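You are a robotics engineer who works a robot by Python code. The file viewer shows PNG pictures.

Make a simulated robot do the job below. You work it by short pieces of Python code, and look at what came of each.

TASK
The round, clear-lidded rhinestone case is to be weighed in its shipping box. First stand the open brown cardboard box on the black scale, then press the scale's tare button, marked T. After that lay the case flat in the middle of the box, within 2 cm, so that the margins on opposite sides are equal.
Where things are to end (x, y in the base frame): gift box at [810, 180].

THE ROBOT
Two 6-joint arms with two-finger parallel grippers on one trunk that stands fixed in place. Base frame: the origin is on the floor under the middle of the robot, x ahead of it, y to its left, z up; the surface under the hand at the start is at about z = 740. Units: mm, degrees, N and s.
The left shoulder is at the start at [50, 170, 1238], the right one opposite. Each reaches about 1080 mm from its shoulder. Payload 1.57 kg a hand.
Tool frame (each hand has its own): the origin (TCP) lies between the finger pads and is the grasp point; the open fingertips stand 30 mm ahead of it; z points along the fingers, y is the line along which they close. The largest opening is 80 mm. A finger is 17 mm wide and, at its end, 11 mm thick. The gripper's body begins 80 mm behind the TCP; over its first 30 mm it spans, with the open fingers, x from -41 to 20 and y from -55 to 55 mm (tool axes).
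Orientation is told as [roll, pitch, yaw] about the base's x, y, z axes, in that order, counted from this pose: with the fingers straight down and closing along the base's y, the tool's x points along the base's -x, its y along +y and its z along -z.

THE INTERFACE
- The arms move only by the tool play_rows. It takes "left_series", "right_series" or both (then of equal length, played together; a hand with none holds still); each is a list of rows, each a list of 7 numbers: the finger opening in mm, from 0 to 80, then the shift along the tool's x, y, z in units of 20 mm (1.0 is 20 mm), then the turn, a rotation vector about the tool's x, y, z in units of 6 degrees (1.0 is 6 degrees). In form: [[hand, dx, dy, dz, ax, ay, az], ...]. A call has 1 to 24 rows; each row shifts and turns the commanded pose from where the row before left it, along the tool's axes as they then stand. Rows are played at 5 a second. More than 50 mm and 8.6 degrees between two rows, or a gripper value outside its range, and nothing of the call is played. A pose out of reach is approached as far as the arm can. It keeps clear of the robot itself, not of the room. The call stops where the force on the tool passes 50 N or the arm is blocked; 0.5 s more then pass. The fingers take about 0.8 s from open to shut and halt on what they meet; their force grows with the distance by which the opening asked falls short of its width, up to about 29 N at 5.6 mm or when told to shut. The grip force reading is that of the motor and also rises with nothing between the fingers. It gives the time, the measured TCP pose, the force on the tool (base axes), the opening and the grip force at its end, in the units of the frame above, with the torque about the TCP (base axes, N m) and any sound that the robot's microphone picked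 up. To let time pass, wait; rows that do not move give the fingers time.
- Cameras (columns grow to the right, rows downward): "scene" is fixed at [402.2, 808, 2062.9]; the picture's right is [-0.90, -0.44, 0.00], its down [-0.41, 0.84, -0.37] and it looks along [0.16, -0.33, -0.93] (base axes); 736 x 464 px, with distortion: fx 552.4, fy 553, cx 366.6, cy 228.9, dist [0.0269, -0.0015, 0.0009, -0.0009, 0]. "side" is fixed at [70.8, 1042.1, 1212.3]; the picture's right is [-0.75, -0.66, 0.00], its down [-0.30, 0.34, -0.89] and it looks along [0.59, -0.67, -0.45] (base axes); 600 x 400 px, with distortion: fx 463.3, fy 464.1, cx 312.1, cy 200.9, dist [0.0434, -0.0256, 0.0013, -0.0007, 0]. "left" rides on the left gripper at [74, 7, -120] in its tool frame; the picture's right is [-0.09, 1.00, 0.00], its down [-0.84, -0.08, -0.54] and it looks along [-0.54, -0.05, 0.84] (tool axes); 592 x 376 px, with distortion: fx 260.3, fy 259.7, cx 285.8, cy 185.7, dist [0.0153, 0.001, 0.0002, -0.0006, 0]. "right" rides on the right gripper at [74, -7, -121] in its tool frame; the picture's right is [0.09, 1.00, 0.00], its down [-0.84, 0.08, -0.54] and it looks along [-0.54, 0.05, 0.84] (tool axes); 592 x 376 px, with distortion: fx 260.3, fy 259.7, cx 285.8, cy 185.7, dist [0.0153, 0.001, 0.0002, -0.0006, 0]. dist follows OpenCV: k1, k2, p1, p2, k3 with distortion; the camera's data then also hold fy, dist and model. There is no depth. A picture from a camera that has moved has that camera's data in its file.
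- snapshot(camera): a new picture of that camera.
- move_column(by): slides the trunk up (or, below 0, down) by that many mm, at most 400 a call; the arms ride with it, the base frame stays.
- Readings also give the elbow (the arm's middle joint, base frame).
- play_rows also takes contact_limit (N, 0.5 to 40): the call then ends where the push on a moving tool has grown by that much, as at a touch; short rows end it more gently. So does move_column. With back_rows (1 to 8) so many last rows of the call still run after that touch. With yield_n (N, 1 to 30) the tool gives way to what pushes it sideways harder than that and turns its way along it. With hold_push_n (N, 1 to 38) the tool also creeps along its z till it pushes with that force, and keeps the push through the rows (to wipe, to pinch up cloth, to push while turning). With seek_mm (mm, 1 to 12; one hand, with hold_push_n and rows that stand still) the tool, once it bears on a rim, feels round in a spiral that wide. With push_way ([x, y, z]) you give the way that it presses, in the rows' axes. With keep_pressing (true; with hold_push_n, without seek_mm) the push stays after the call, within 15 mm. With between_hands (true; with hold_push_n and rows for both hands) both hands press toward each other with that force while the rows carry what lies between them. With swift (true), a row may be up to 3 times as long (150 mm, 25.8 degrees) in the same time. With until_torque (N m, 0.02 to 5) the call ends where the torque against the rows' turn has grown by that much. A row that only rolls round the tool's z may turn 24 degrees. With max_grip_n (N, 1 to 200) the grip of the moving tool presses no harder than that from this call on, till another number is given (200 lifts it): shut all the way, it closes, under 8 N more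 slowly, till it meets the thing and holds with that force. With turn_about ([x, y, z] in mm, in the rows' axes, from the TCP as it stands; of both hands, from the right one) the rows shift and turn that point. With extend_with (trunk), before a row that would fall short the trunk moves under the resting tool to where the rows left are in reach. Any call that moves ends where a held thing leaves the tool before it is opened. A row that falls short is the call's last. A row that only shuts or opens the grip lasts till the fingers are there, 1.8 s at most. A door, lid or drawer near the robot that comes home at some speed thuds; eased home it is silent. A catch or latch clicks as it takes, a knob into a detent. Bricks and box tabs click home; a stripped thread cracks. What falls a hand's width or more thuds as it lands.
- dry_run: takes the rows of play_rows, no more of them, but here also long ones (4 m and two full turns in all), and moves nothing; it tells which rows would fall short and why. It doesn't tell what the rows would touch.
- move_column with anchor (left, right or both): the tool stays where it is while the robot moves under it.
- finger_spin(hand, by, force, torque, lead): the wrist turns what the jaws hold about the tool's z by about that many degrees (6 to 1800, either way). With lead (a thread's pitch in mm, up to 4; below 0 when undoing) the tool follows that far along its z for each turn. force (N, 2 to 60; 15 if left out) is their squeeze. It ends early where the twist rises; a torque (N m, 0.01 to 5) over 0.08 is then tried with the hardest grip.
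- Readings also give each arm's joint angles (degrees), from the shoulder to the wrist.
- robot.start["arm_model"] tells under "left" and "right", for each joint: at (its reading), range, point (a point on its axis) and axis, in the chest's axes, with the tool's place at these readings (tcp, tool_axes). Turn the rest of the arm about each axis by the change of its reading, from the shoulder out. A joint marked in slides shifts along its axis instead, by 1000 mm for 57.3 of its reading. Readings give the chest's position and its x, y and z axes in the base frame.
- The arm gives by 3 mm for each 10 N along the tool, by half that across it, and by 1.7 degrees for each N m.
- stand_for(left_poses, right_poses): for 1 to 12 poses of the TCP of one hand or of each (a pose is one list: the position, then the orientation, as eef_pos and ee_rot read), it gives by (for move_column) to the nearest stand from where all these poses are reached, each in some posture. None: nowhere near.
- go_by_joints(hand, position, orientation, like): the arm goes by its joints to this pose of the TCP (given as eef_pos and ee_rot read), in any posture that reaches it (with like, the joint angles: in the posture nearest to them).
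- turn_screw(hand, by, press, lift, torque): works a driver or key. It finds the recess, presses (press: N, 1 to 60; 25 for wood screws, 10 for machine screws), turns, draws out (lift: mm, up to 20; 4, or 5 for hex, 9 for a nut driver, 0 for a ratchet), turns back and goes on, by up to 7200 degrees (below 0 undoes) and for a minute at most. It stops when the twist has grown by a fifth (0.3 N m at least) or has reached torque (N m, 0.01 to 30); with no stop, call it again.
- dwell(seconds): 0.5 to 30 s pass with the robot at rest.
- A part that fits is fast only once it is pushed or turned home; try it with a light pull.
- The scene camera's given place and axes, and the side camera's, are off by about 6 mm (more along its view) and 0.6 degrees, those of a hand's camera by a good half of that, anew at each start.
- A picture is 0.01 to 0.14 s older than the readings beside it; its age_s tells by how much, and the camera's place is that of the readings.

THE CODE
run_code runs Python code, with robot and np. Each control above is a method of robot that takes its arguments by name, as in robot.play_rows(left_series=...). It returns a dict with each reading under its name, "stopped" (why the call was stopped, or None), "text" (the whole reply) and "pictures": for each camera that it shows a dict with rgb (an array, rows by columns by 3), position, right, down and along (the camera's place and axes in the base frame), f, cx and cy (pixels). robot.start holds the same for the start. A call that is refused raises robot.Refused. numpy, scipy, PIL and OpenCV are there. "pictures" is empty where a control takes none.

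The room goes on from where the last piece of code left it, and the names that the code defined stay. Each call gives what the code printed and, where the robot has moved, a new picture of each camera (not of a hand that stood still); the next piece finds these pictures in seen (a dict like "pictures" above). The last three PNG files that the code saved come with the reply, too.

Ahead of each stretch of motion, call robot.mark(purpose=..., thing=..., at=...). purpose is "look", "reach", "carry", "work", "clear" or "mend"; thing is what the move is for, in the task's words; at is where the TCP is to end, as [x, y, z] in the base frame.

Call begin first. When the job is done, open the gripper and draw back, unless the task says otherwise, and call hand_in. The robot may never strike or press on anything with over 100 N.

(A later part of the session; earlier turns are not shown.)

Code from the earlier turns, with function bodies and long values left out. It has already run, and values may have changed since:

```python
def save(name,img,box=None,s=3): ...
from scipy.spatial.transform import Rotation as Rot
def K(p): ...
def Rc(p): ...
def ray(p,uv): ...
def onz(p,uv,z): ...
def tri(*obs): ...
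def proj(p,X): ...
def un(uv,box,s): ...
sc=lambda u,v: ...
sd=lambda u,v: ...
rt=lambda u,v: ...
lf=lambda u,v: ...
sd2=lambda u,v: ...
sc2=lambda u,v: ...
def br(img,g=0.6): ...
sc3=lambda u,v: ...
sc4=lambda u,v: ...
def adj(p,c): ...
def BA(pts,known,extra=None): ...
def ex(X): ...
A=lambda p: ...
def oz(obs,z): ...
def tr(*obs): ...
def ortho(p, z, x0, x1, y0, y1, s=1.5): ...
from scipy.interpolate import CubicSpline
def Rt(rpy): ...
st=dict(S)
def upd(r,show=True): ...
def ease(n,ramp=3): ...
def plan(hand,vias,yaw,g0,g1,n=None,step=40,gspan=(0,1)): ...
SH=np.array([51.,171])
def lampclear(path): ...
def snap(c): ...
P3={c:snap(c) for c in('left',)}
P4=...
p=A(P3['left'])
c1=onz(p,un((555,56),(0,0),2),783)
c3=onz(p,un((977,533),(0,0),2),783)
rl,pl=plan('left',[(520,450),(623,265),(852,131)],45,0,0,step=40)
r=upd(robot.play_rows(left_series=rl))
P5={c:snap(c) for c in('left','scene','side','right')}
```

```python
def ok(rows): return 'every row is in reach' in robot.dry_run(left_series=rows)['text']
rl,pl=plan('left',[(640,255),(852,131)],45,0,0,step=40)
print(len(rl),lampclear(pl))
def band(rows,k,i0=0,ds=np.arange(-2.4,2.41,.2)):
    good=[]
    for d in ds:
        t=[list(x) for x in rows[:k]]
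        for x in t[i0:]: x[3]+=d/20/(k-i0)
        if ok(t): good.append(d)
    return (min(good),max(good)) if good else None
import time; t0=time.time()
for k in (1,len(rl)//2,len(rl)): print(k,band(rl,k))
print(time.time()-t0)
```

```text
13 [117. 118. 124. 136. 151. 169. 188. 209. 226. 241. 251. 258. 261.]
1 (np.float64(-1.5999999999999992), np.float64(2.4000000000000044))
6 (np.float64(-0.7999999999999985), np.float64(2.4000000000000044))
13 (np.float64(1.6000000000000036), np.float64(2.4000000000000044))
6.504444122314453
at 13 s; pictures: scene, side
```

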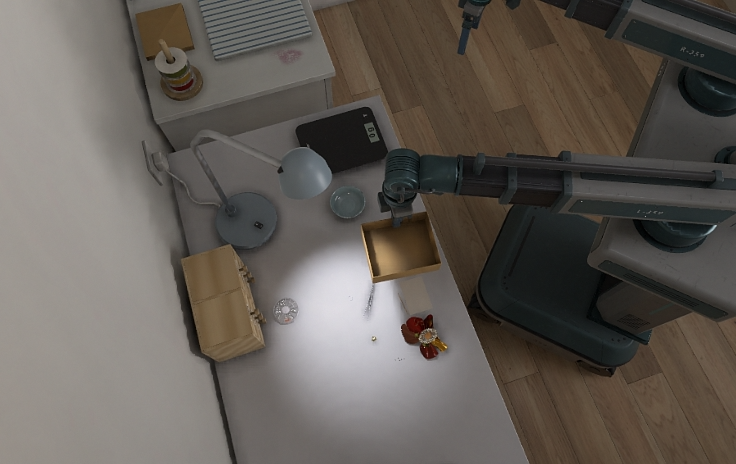

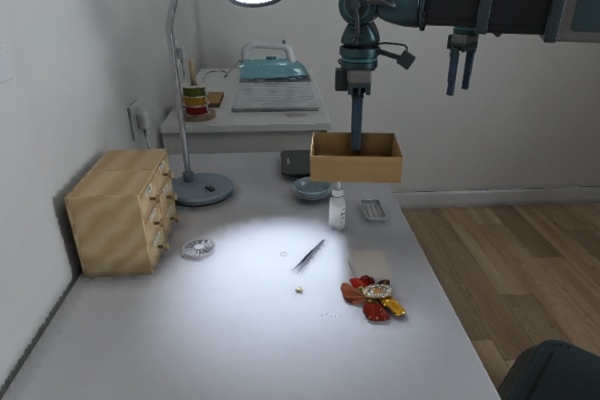

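```python
def zband(x,y):
    f=lambda d: ok([[st['left_grip_width'].__float__() if 0 else 0,x/20,y/20,d/20,0,0,0]])
    d0=next(d for d in (0,1.5,-1.5,3,-3,4.5,-4.5,6,-6) if f(d))
    e=[]
    for sg in(-1,1):
        a,b=d0,d0+sg*8
        for _ in range(7):
            m=(a+b)/2
            if f(m): a=m
            else: b=m
        e.append(a)
    return e
def plane():
    p=np.array(st['left_eef_pos']); R=Rt([0,0,st['left_ee_rot'][2]])
    d=p[:2]-SH; r=np.linalg.norm(d); th=np.arctan2(d[1],d[0])
    T=[(r,th),(500,th),(850,th),(680,th+(.35 if th<.5 else -.35))]
    M=[];z=[]
    for rr_,t in T:
        v=R.T@np.r_[SH+rr_*np.array([np.cos(t),np.sin(t)])-p[:2],0]
        e=zband(v[0],v[1]); M.append([1,v[0],v[1]]); z.append(np.mean(e)); print(v[:2],np.round(e,2))
    c=np.linalg.lstsq(np.array(M),np.array(z),rcond=None)[0]
    print('plane',c[0],np.degrees(c[1:]),np.array(M)@c-z)
    return c
def plan2(vias,yaw,g0,g1,n=None,step=40,gspan=(0,1),c=None):
    if c is None: c=plane()
    p=np.array(st['left_eef_pos'],float); y0=st['left_ee_rot'][2]
    tilt=np.array([-c[2],c[1],0])   # takes the plane's normal (tool axes) to z
    W=np.array([p[:2]]+[v[:2] for v in vias],float)
    t=np.r_[0,np.cumsum(np.linalg.norm(np.diff(W,axis=0),axis=1))]
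    D=CubicSpline(t,W,bc_type='natural')(np.linspace(0,t[-1],400))
    L=np.r_[0,np.cumsum(np.linalg.norm(np.diff(D,axis=0),axis=1))]
    if n is None: n=int(max(np.ceil(L[-1]/step),np.ceil(abs(yaw-y0)/7))+3)
    R=Rt([0,0,y0])@Rot.from_rotvec(tilt).as_matrix(); q=p+[0,0,c[0]]; rows=[];path=[]
    for i,s in enumerate(ease(n)):
        q2=np.array([np.interp(s*L[-1],L,D[:,0]),np.interp(s*L[-1],L,D[:,1]),p[2]+c[0]*(1-s)])
        R2=Rt([0,0,y0*(1-s)+s*yaw])@Rot.from_rotvec(tilt*(1-s)).as_matrix()
        g=g0+(g1-g0)*np.clip(((i+1)/n-gspan[0])/(gspan[1]-gspan[0]),0,1)
        rows.append([float(g)]+list(map(float,R.T@(q2-q)/20))+list(map(float,Rot.from_matrix(R.T@R2).as_rotvec(degrees=True)/6)))
        q,R=q2,R2; path.append(q2)
    return rows,np.array(path)
rl,pl=plan2([(640,255),(852,131)],45,0,0)
for k in (1,len(rl)//2,len(rl)): print(k,band(rl,k,ds=np.arange(-4,4.1,.5)))
```

```text
[0. 0.] [-2.25  3.69]
[34.9  10.73] [-1.44  3.5 ]
[-299.65  -92.12] [-1.    3.94]
[-166.26  192.83] [-1.62  3.12]
plane 0.9162786194276811 [-0.07 -0.11] [ 0.2  -0.18 -0.02 -0.  ]
1 (np.float64(-1.5), np.float64(3.0))
6 (np.float64(-2.0), np.float64(2.5))
13 (np.float64(-1.0), np.float64(3.0))
at 13 s; pictures: scene, side
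```

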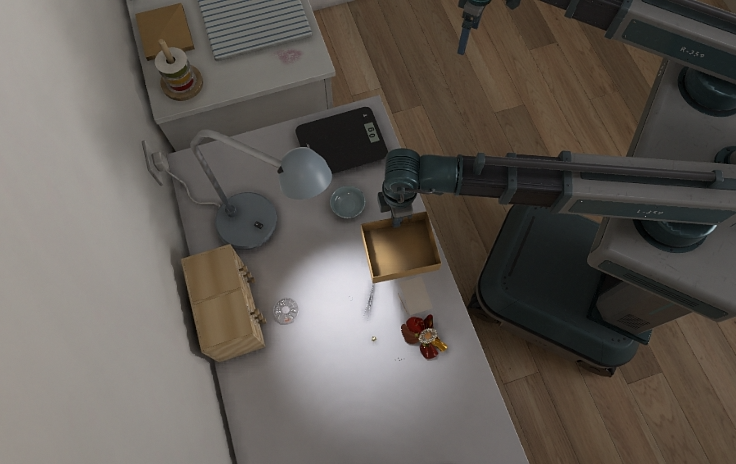

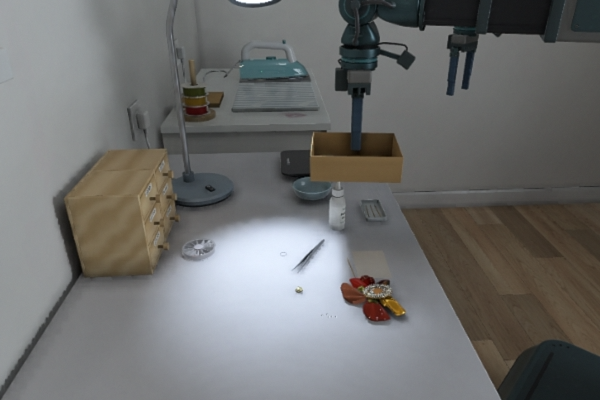

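```python
for x in rl: x[3]+=.8/20/len(rl)
assert ok(rl)
robot.mark(purpose='carry',thing='open brown cardboard box',at=[852,131,803])
r=upd(robot.play_rows(left_series=rl))
P5={c:snap(c) for c in('left','scene','side','right')}
save('a.png',br(P5['side']['rgb']),(230,60,400,200),6)
save('b.png',br(P5['left']['rgb']),None,2)
```

```text
t: 17.0
left_eef_pos: [847.9, 129.1, 938.7]
left_ee_rot: [-0.1, 0.0, 44.6]
left_ft_force: [0.4, 0.8, -0.5]
left_torque: [-0.03, -0.01, -0.01]
left_grip_width: 0.5
left_grip_force: 28.9
left_joint angles: [-2.9, 0.0, 11.7, 11.1, 0.2, -89.8, 47.4]
left_elbow: [746.1, 134.4, 1161.3]
right_eef_pos: [599.9, -170.5, 938.3]
right_ee_rot: [0.0, 0.1, 0.0]
right_ft_force: [-0.9, -0.1, 0.0]
right_torque: [0.0, 0.03, -0.01]
right_grip_width: 80.0
right_grip_force: 0.0
right_joint angles: [0.1, 0.0, 4.2, 4.3, 0.0, -90.0, -0.2]
right_elbow: [499.6, -170.2, 1161.2]
left joints allow a turn about the tool's z of: [220.0, -120.0]
trunk travel left (down, up): [-665.0, 305.0]
chest position: [1.2, 0.4, 1159.0]
chest axes: [[1.0, 0.0, -0.0016], [0.0, 1.0, 0.0], [0.0016, 0.0, 1.0]]
at 17 s; pictures: scene, left, side, a.png, b.png
```

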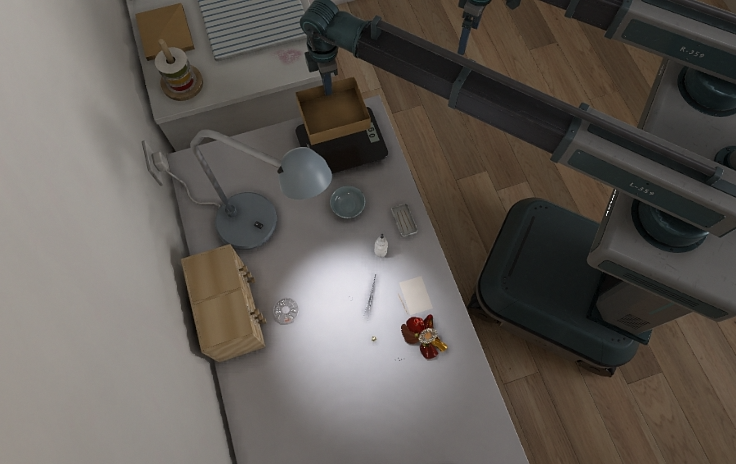

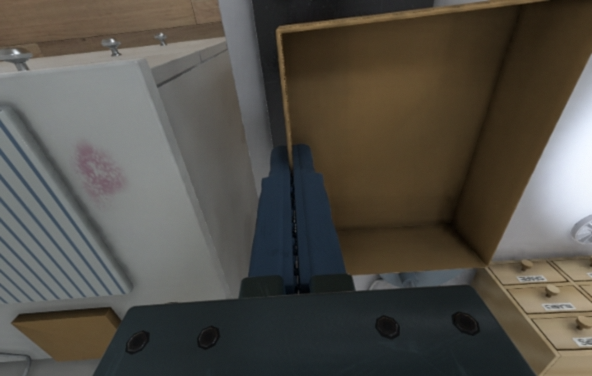

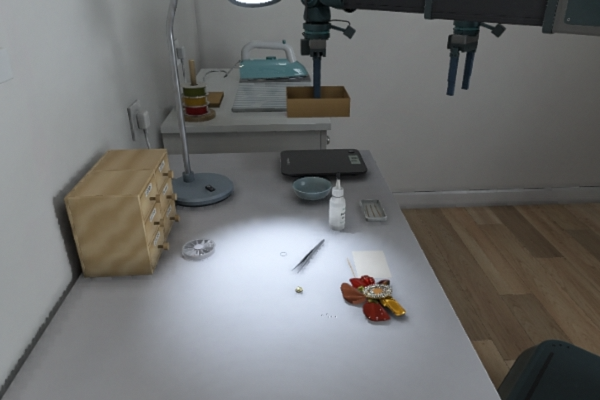

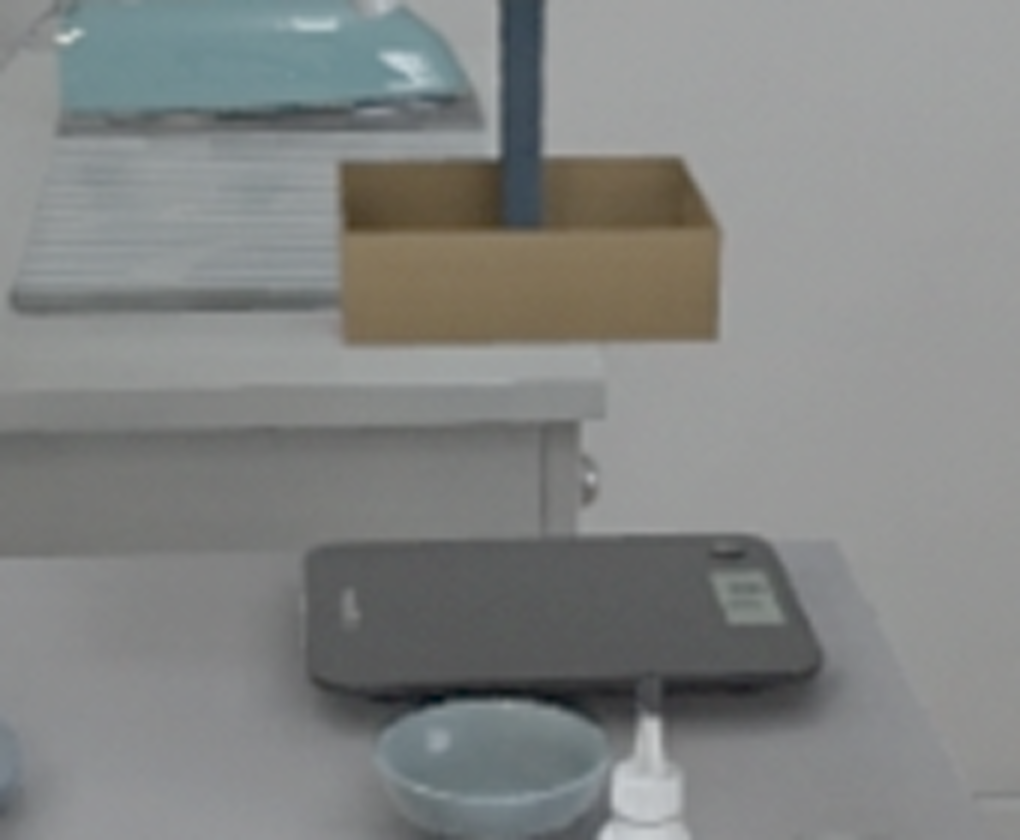

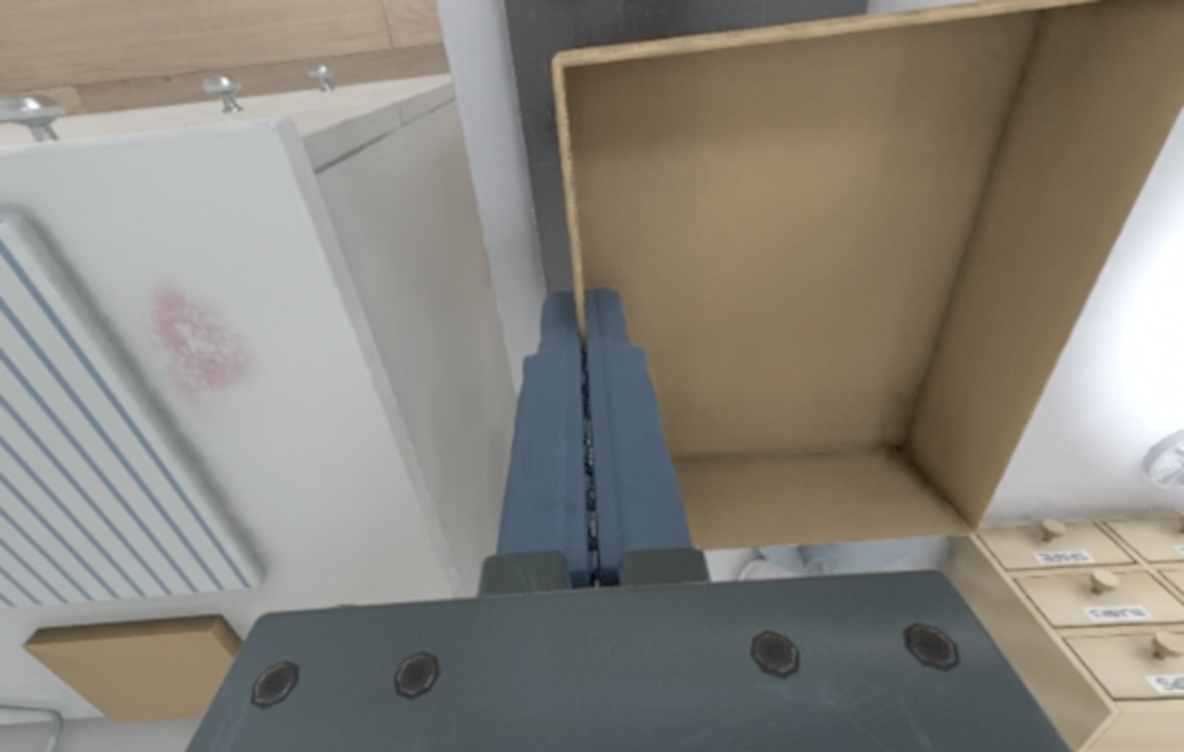

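```python
def brief(r): print(r['stopped'],'t',r['t'],r['left_eef_pos'],r['left_ee_rot'],'F',r['left_ft_force'],'T',r['left_torque'],'w',r['left_grip_width'],r['left_grip_force'],[l for l in r['text'].split('\n') if 'sound' in l or 'reach' in l or 'hear' in l])
r=upd(robot.move_column(by=-125),False); brief(r)
if not r['stopped']:
    r=upd(robot.move_column(by=-14,contact_limit=3))
P6={c:snap(c) for c in('left','scene','side','right')}
save('a.png',br(P6['side']['rgb']),(230,80,400,200),6)
save('b.png',br(P6['scene']['rgb']),(270,70,410,190),7)
```

```text
None t 19.0 [847.7, 129.5, 814.0] [-0.2, 0.1, 44.5] F [-0.8, 0.5, -0.3] T [-0.06, -0.01, -0.02] w 0.5 28.7 []
t: 20.5
left_eef_pos: [847.4, 128.7, 802.3]
left_ee_rot: [-0.1, 0.2, 44.6]
left_ft_force: [1.0, -0.2, 3.8]
left_torque: [0.03, 0.02, 0.03]
left_grip_width: 0.5
left_grip_force: 28.9
left_joint angles: [-2.9, 0.0, 11.7, 11.1, 0.2, -90.0, 47.5]
left_elbow: [746.6, 132.6, 1022.9]
right_eef_pos: [600.2, -172.3, 803.0]
right_ee_rot: [0.0, 0.1, 0.0]
right_ft_force: [-0.6, -0.4, -0.9]
right_torque: [0.01, -0.02, -0.02]
right_grip_width: 80.0
right_grip_force: 0.1
right_joint angles: [0.2, 0.0, 4.2, 4.3, 0.0, -90.0, -0.2]
right_elbow: [498.6, -170.9, 1023.5]
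trunk travel left (down, up): [-529.0, 441.0]
chest position: [1.4, 0.8, 1024.0]
chest axes: [[1.0, 0.0001, -0.0014], [-0.0001, 1.0, 0.0001], [0.0014, -0.0001, 1.0]]
stopped: the force on the tool changed by as much as was asked; the commanded pose is now the measured one
at 21 s; pictures: scene, right, left, side, a.png, b.png
```

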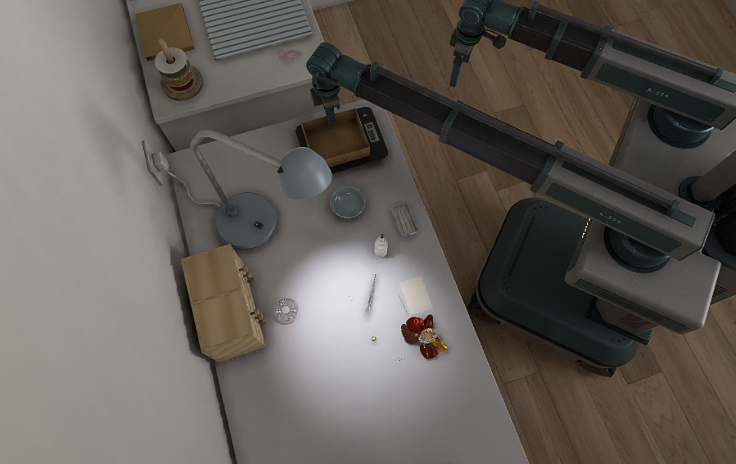

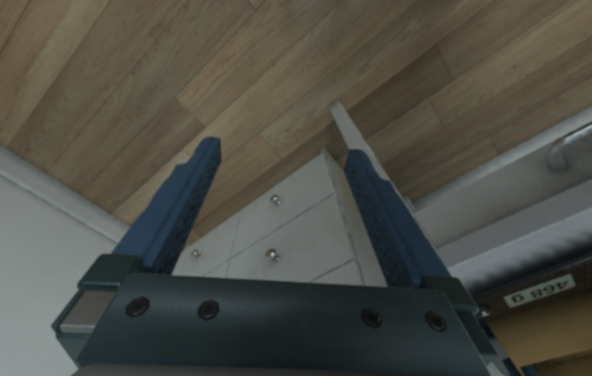

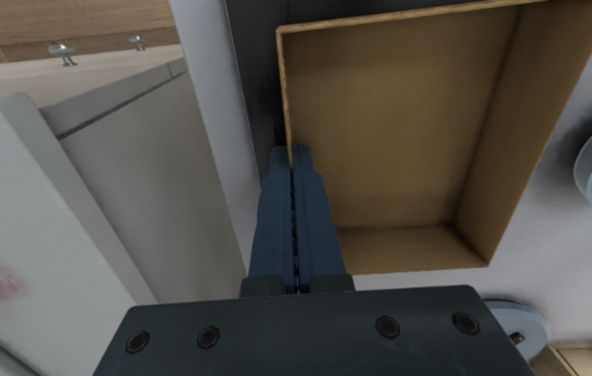

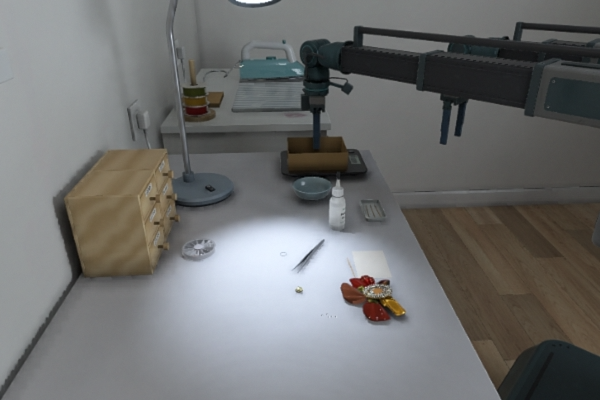

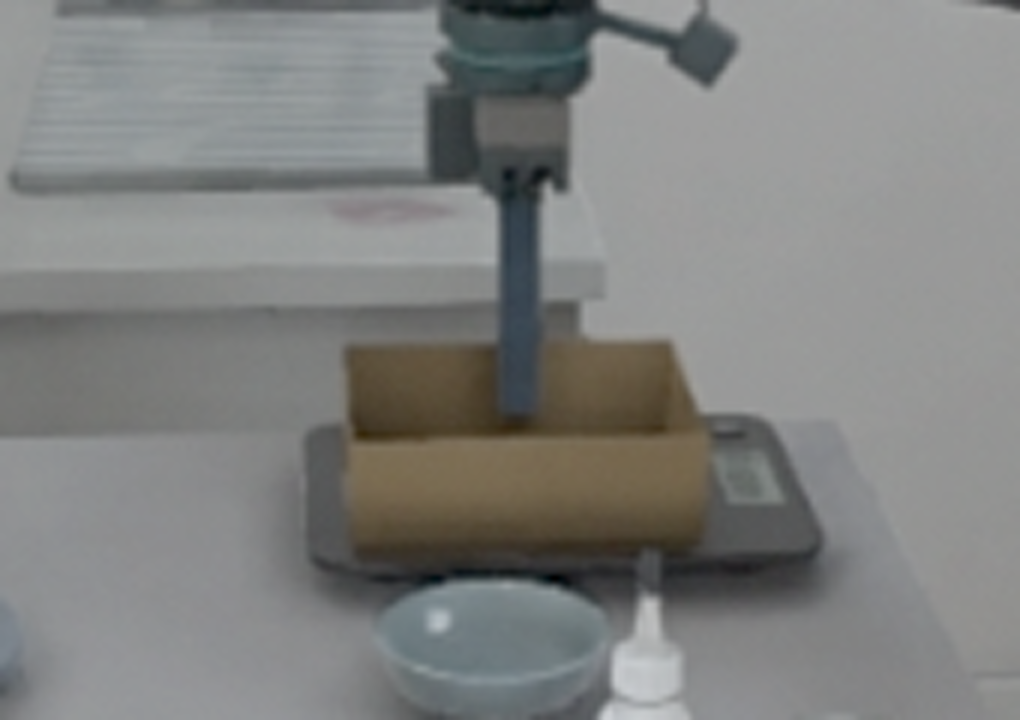

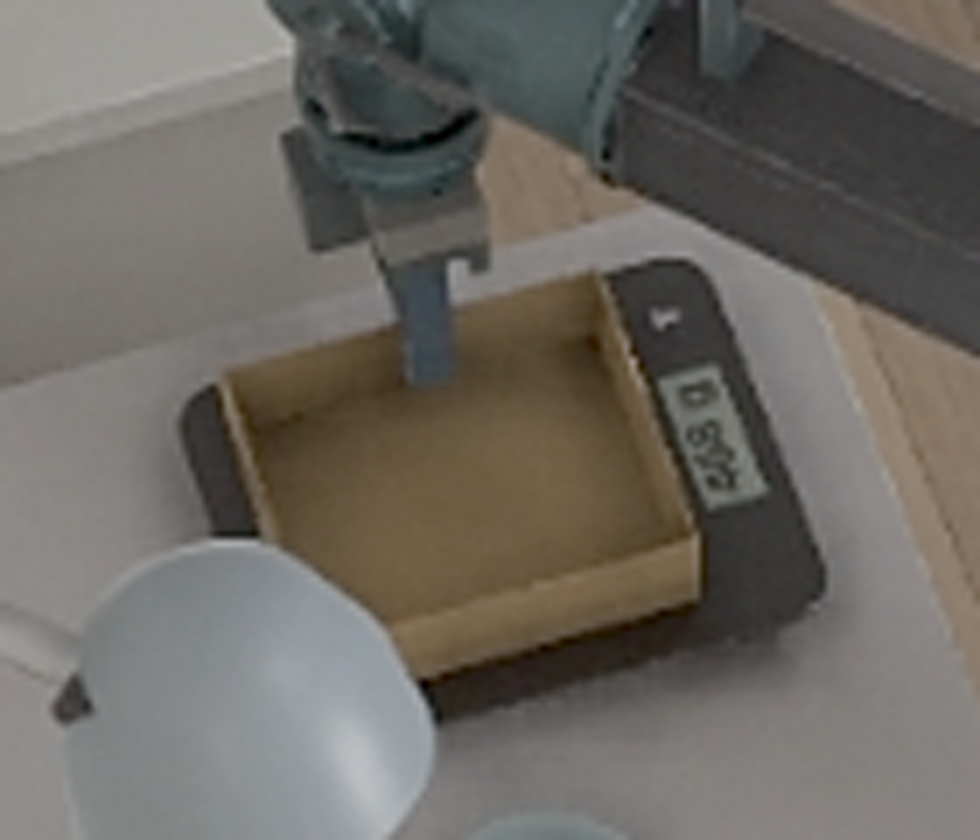

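```python
robot.mark(purpose='clear',thing='open brown cardboard box',at=[847.5,129,850])
r=upd(robot.play_rows(left_series=[[24,0,0,0,0,0,0]]),False); brief(r)
assert r['left_grip_width']>18
r=upd(robot.move_column(by=48),False); brief(r)
P7={c:snap(c) for c in('left','scene','side','right')}
rl,pl=plan2([(779.8,60)],45,24,0,n=6,c=np.zeros(3),gspan=(0,.7))
assert ok(rl)
robot.mark(purpose='reach',thing="scale's tare button, marked T",at=[780,60,790])
r=upd(robot.play_rows(left_series=rl),False); brief(r)
P8={c:snap(c) for c in('left','scene','side','right')}
save('a.png',br(P8['side']['rgb']),(230,80,400,200),6)
save('b.png',br(P8['scene']['rgb']),(270,70,410,190),7)
save('c.png',br(P8['left']['rgb']),None,2)
```

```text
None t 21.3 [847.5, 128.7, 802.2] [-0.1, 0.2, 44.6] F [0.8, 0.1, 1.0] T [0.02, 0.03, -0.02] w 24.4 0.1 []
None t 22.5 [848.5, 128.2, 849.7] [-0.1, 0.2, 44.6] F [0.2, 0.3, 0.0] T [-0.03, 0.02, -0.02] w 24.4 0.2 []
None t 24.1 [777.9, 60.4, 849.8] [-0.5, 0.4, 45.0] F [1.4, 0.3, -0.9] T [0.02, -0.01, 0.04] w 0.2 22.6 []
at 24 s; pictures: scene, right, left, side, a.png, b.png, c.png
```

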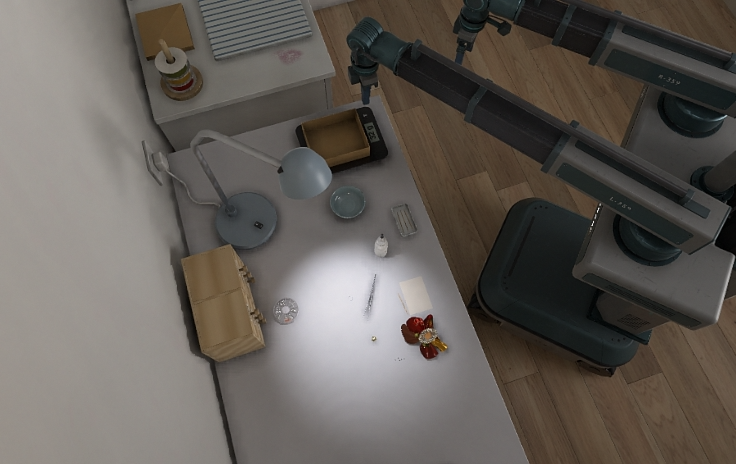

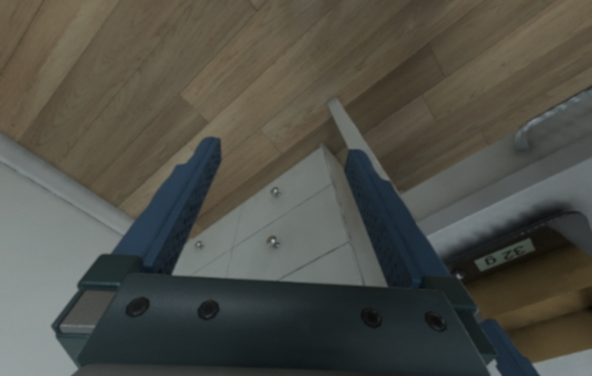

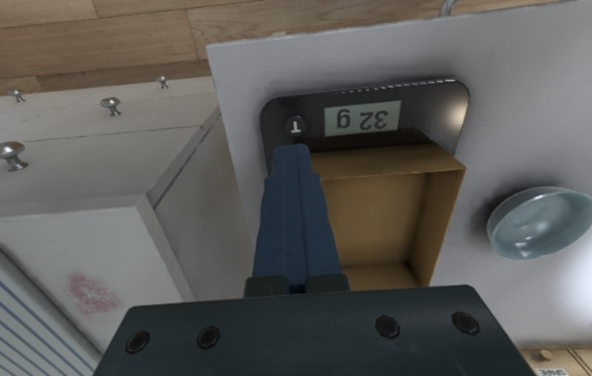

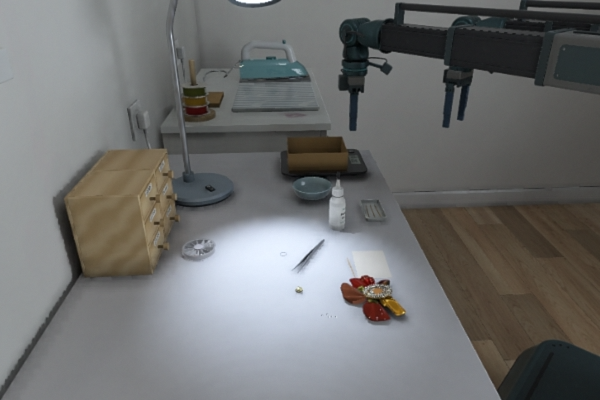

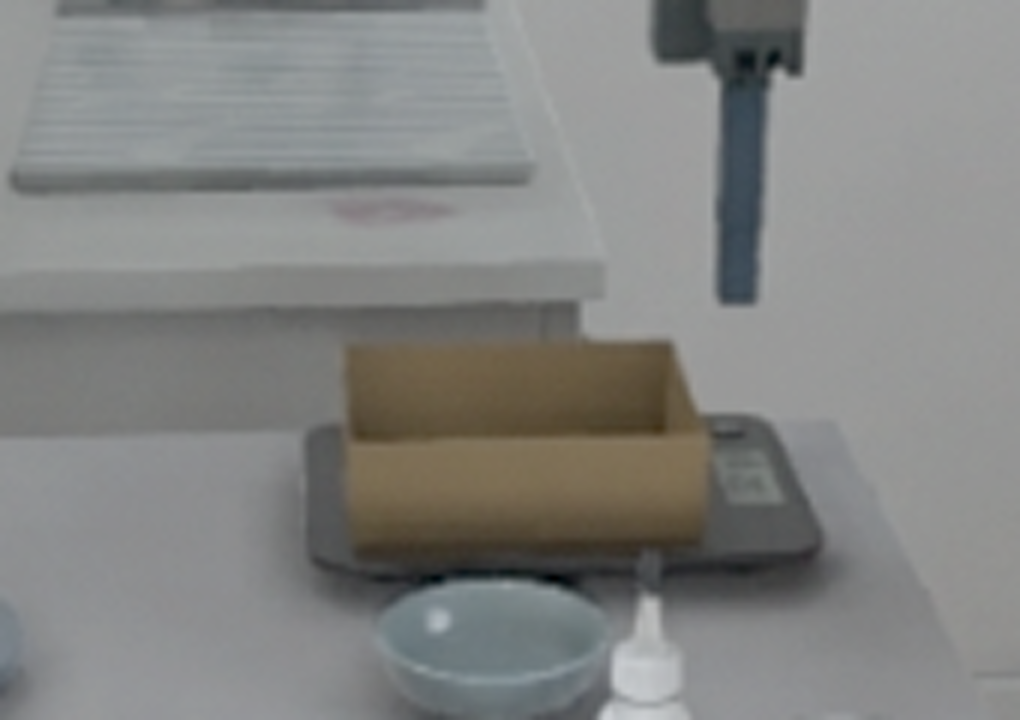

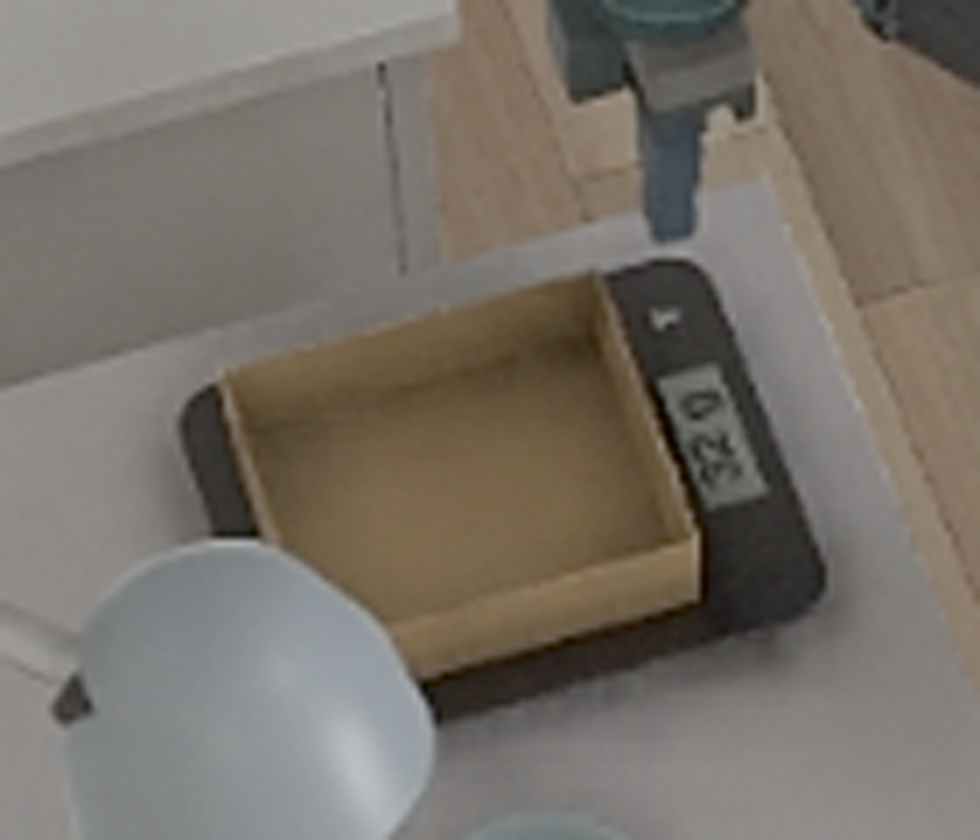

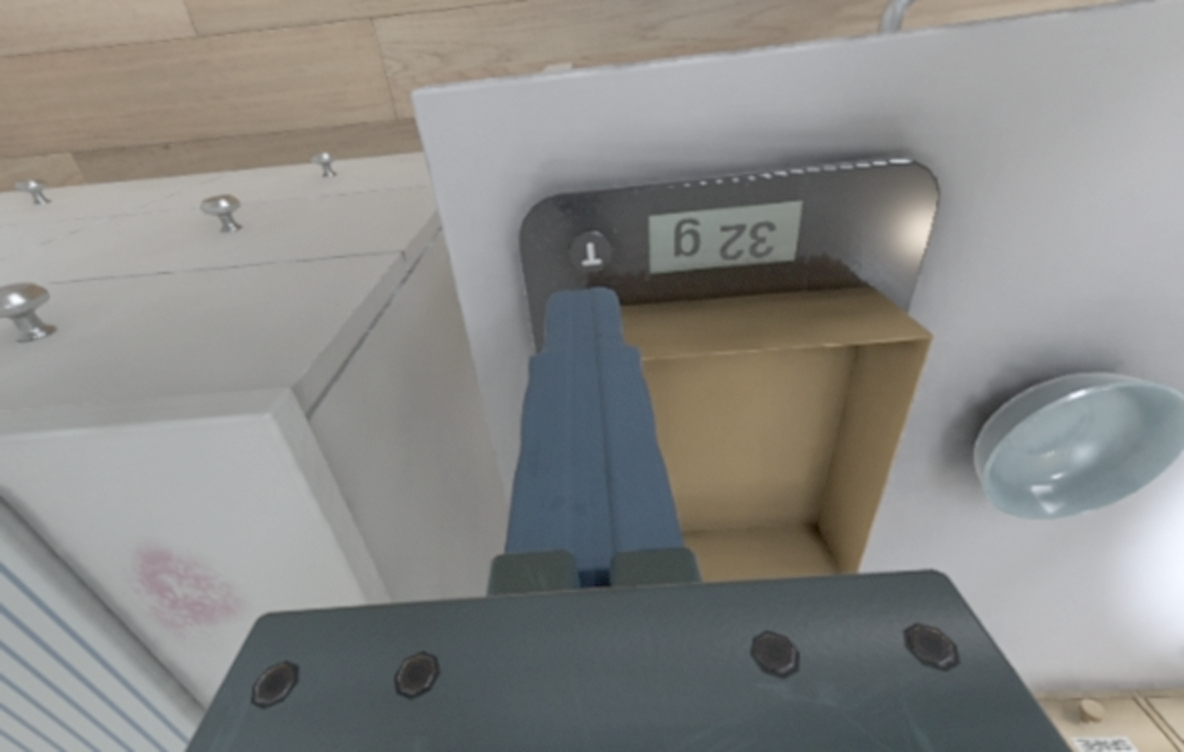

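```python
for p in (P8['left'],A(P8['left'])):
    print('T',onz(p,un((591,251),(0,0),2),760),'tip edge',onz(p,un((582,290),(0,0),2),820),'box corner',onz(p,un((932,337),(0,0),2),802))
print(np.array(st['left_eef_pos'])+Rt(st['left_ee_rot'])@[0,0,30],np.array(st['left_eef_pos'])+Rt(st['left_ee_rot'])@[8.5,0,30])
```

```text
T [773.19  65.38 760.  ] tip edge [769.49  56.53 820.  ] box corner [707.75 171.57 802.  ]
T [777.24  63.4  760.  ] tip edge [773.21  54.51 820.  ] box corner [713.01 168.08 802.  ]
[777.94  60.07 819.8 ] [771.93  54.06 819.86]
at 24 s; pictures: none, as the robot has not moved
```

```python
robot.mark(purpose='work',thing="scale's tare button, marked T",at=[778,60,788])
r=upd(robot.move_column(by=-52),False); brief(r)
if not r['stopped']:
    r=upd(robot.move_column(by=-14,contact_limit=5))
P9={c:snap(c) for c in('left','scene','side','right')}
save('a.png',br(P9['side']['rgb']),(230,80,400,200),6)
save('c.png',br(P9['left']['rgb']),None,2)
```

```text
None t 25.3 [778.2, 60.5, 798.0] [-0.3, 0.5, 45.0] F [-0.9, 0.4, 0.4] T [-0.01, 0.01, 0.0] w 0.2 22.8 []
t: 26.8
left_eef_pos: [779.0, 60.6, 788.2]
left_ee_rot: [-0.3, 0.5, 45.0]
left_ft_force: [0.9, 0.2, 3.2]
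left_torque: [0.04, 0.02, 0.04]
left_grip_width: 0.2
left_grip_force: 22.8
left_joint angles: [-8.4, 0.0, 9.9, 9.4, 0.5, -89.9, 53.4]
left_elbow: [678.6, 76.5, 1012.2]
right_eef_pos: [598.4, -172.2, 788.7]
right_ee_rot: [0.0, 0.1, 0.1]
right_ft_force: [-0.2, -0.3, 0.6]
right_torque: [0.0, 0.01, 0.0]
right_grip_width: 80.0
right_grip_force: 0.0
right_joint angles: [0.2, 0.0, 4.2, 4.3, 0.0, -90.0, -0.2]
right_elbow: [497.9, -171.2, 1010.3]
trunk travel left (down, up): [-515.0, 455.0]
chest position: [0.8, 0.2, 1009.3]
chest axes: [[1.0, 0.0, -0.0013], [0.0, 1.0, 0.0002], [0.0013, -0.0002, 1.0]]
heard: click
stopped: the force on the tool changed by as much as was asked; the commanded pose is now the measured one
at 27 s; pictures: scene, right, left, side, a.png, c.png
```

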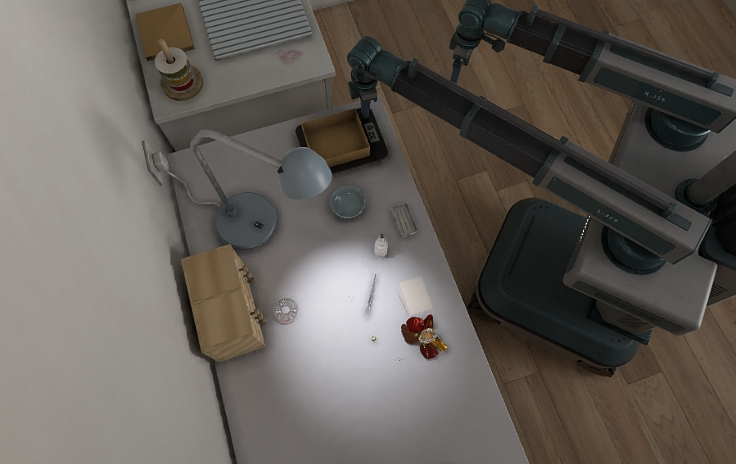

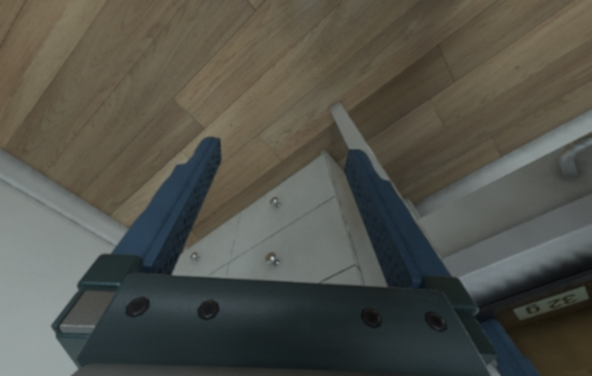

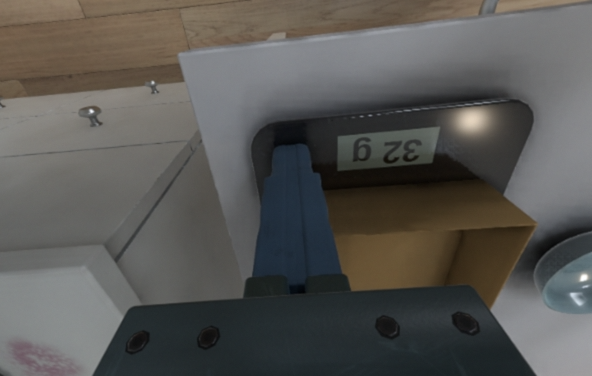

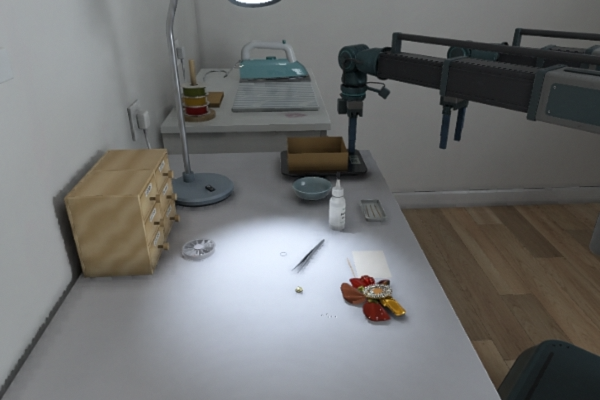

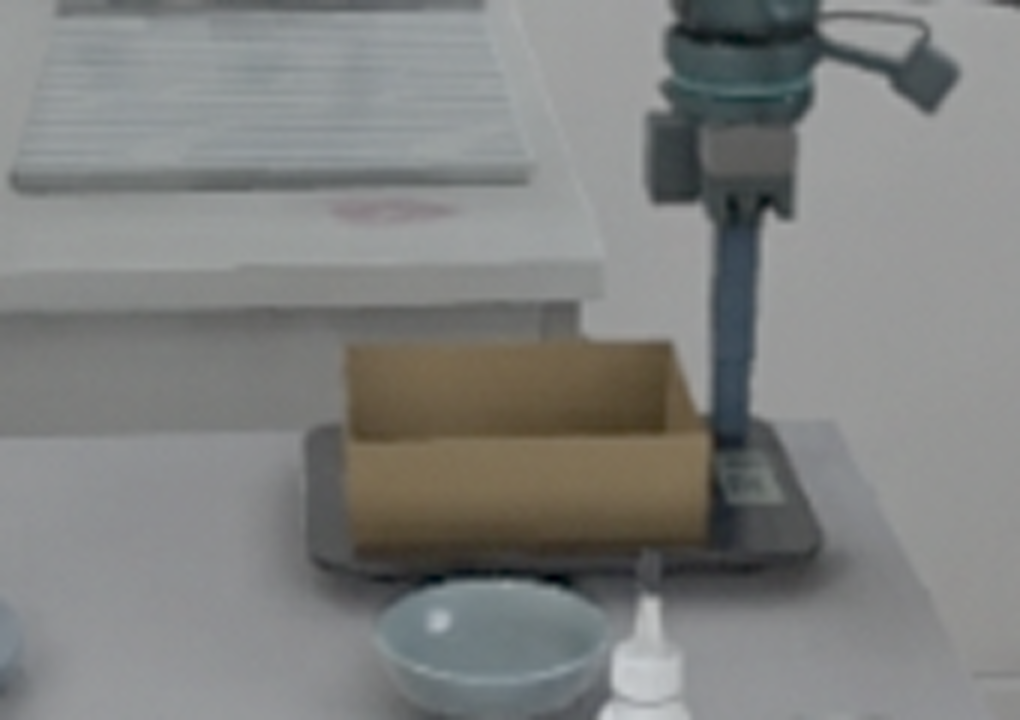

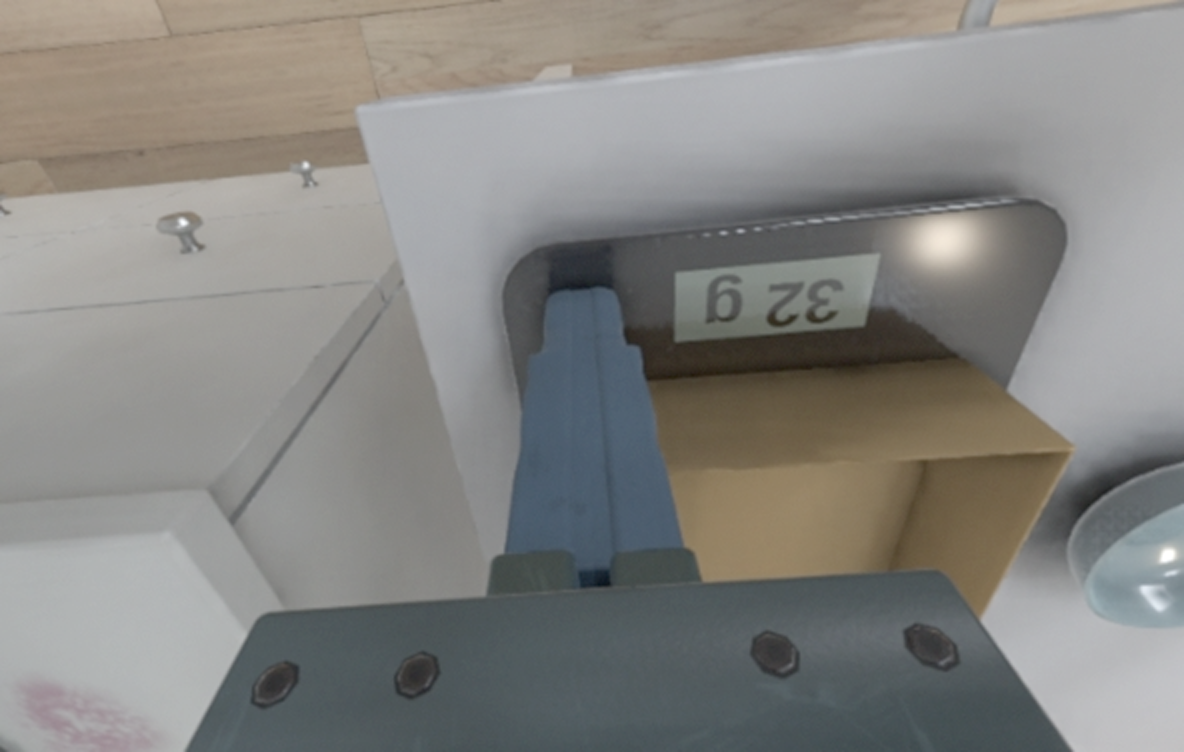

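```python
robot.mark(purpose='clear',thing="scale's tare button, marked T",at=[779,60,915])
r=upd(robot.move_column(by=127),False); brief(r)
P10={c:snap(c) for c in('left','scene','side','right')}
save('a.png',br(P10['left']['rgb']),None,2)
save('b.png',P4['left']['rgb'],(120,140,280,310),6)
save('c.png',P3['left']['rgb'],(80,220,240,350),7)
```

```text
None t 28.7 [777.4, 59.7, 914.8] [-0.3, 0.5, 45.0] F [-0.2, -1.0, 0.4] T [0.02, 0.01, 0.02] w 0.2 22.4 []
at 29 s; pictures: scene, right, left, side, a.png, b.png, c.png
```

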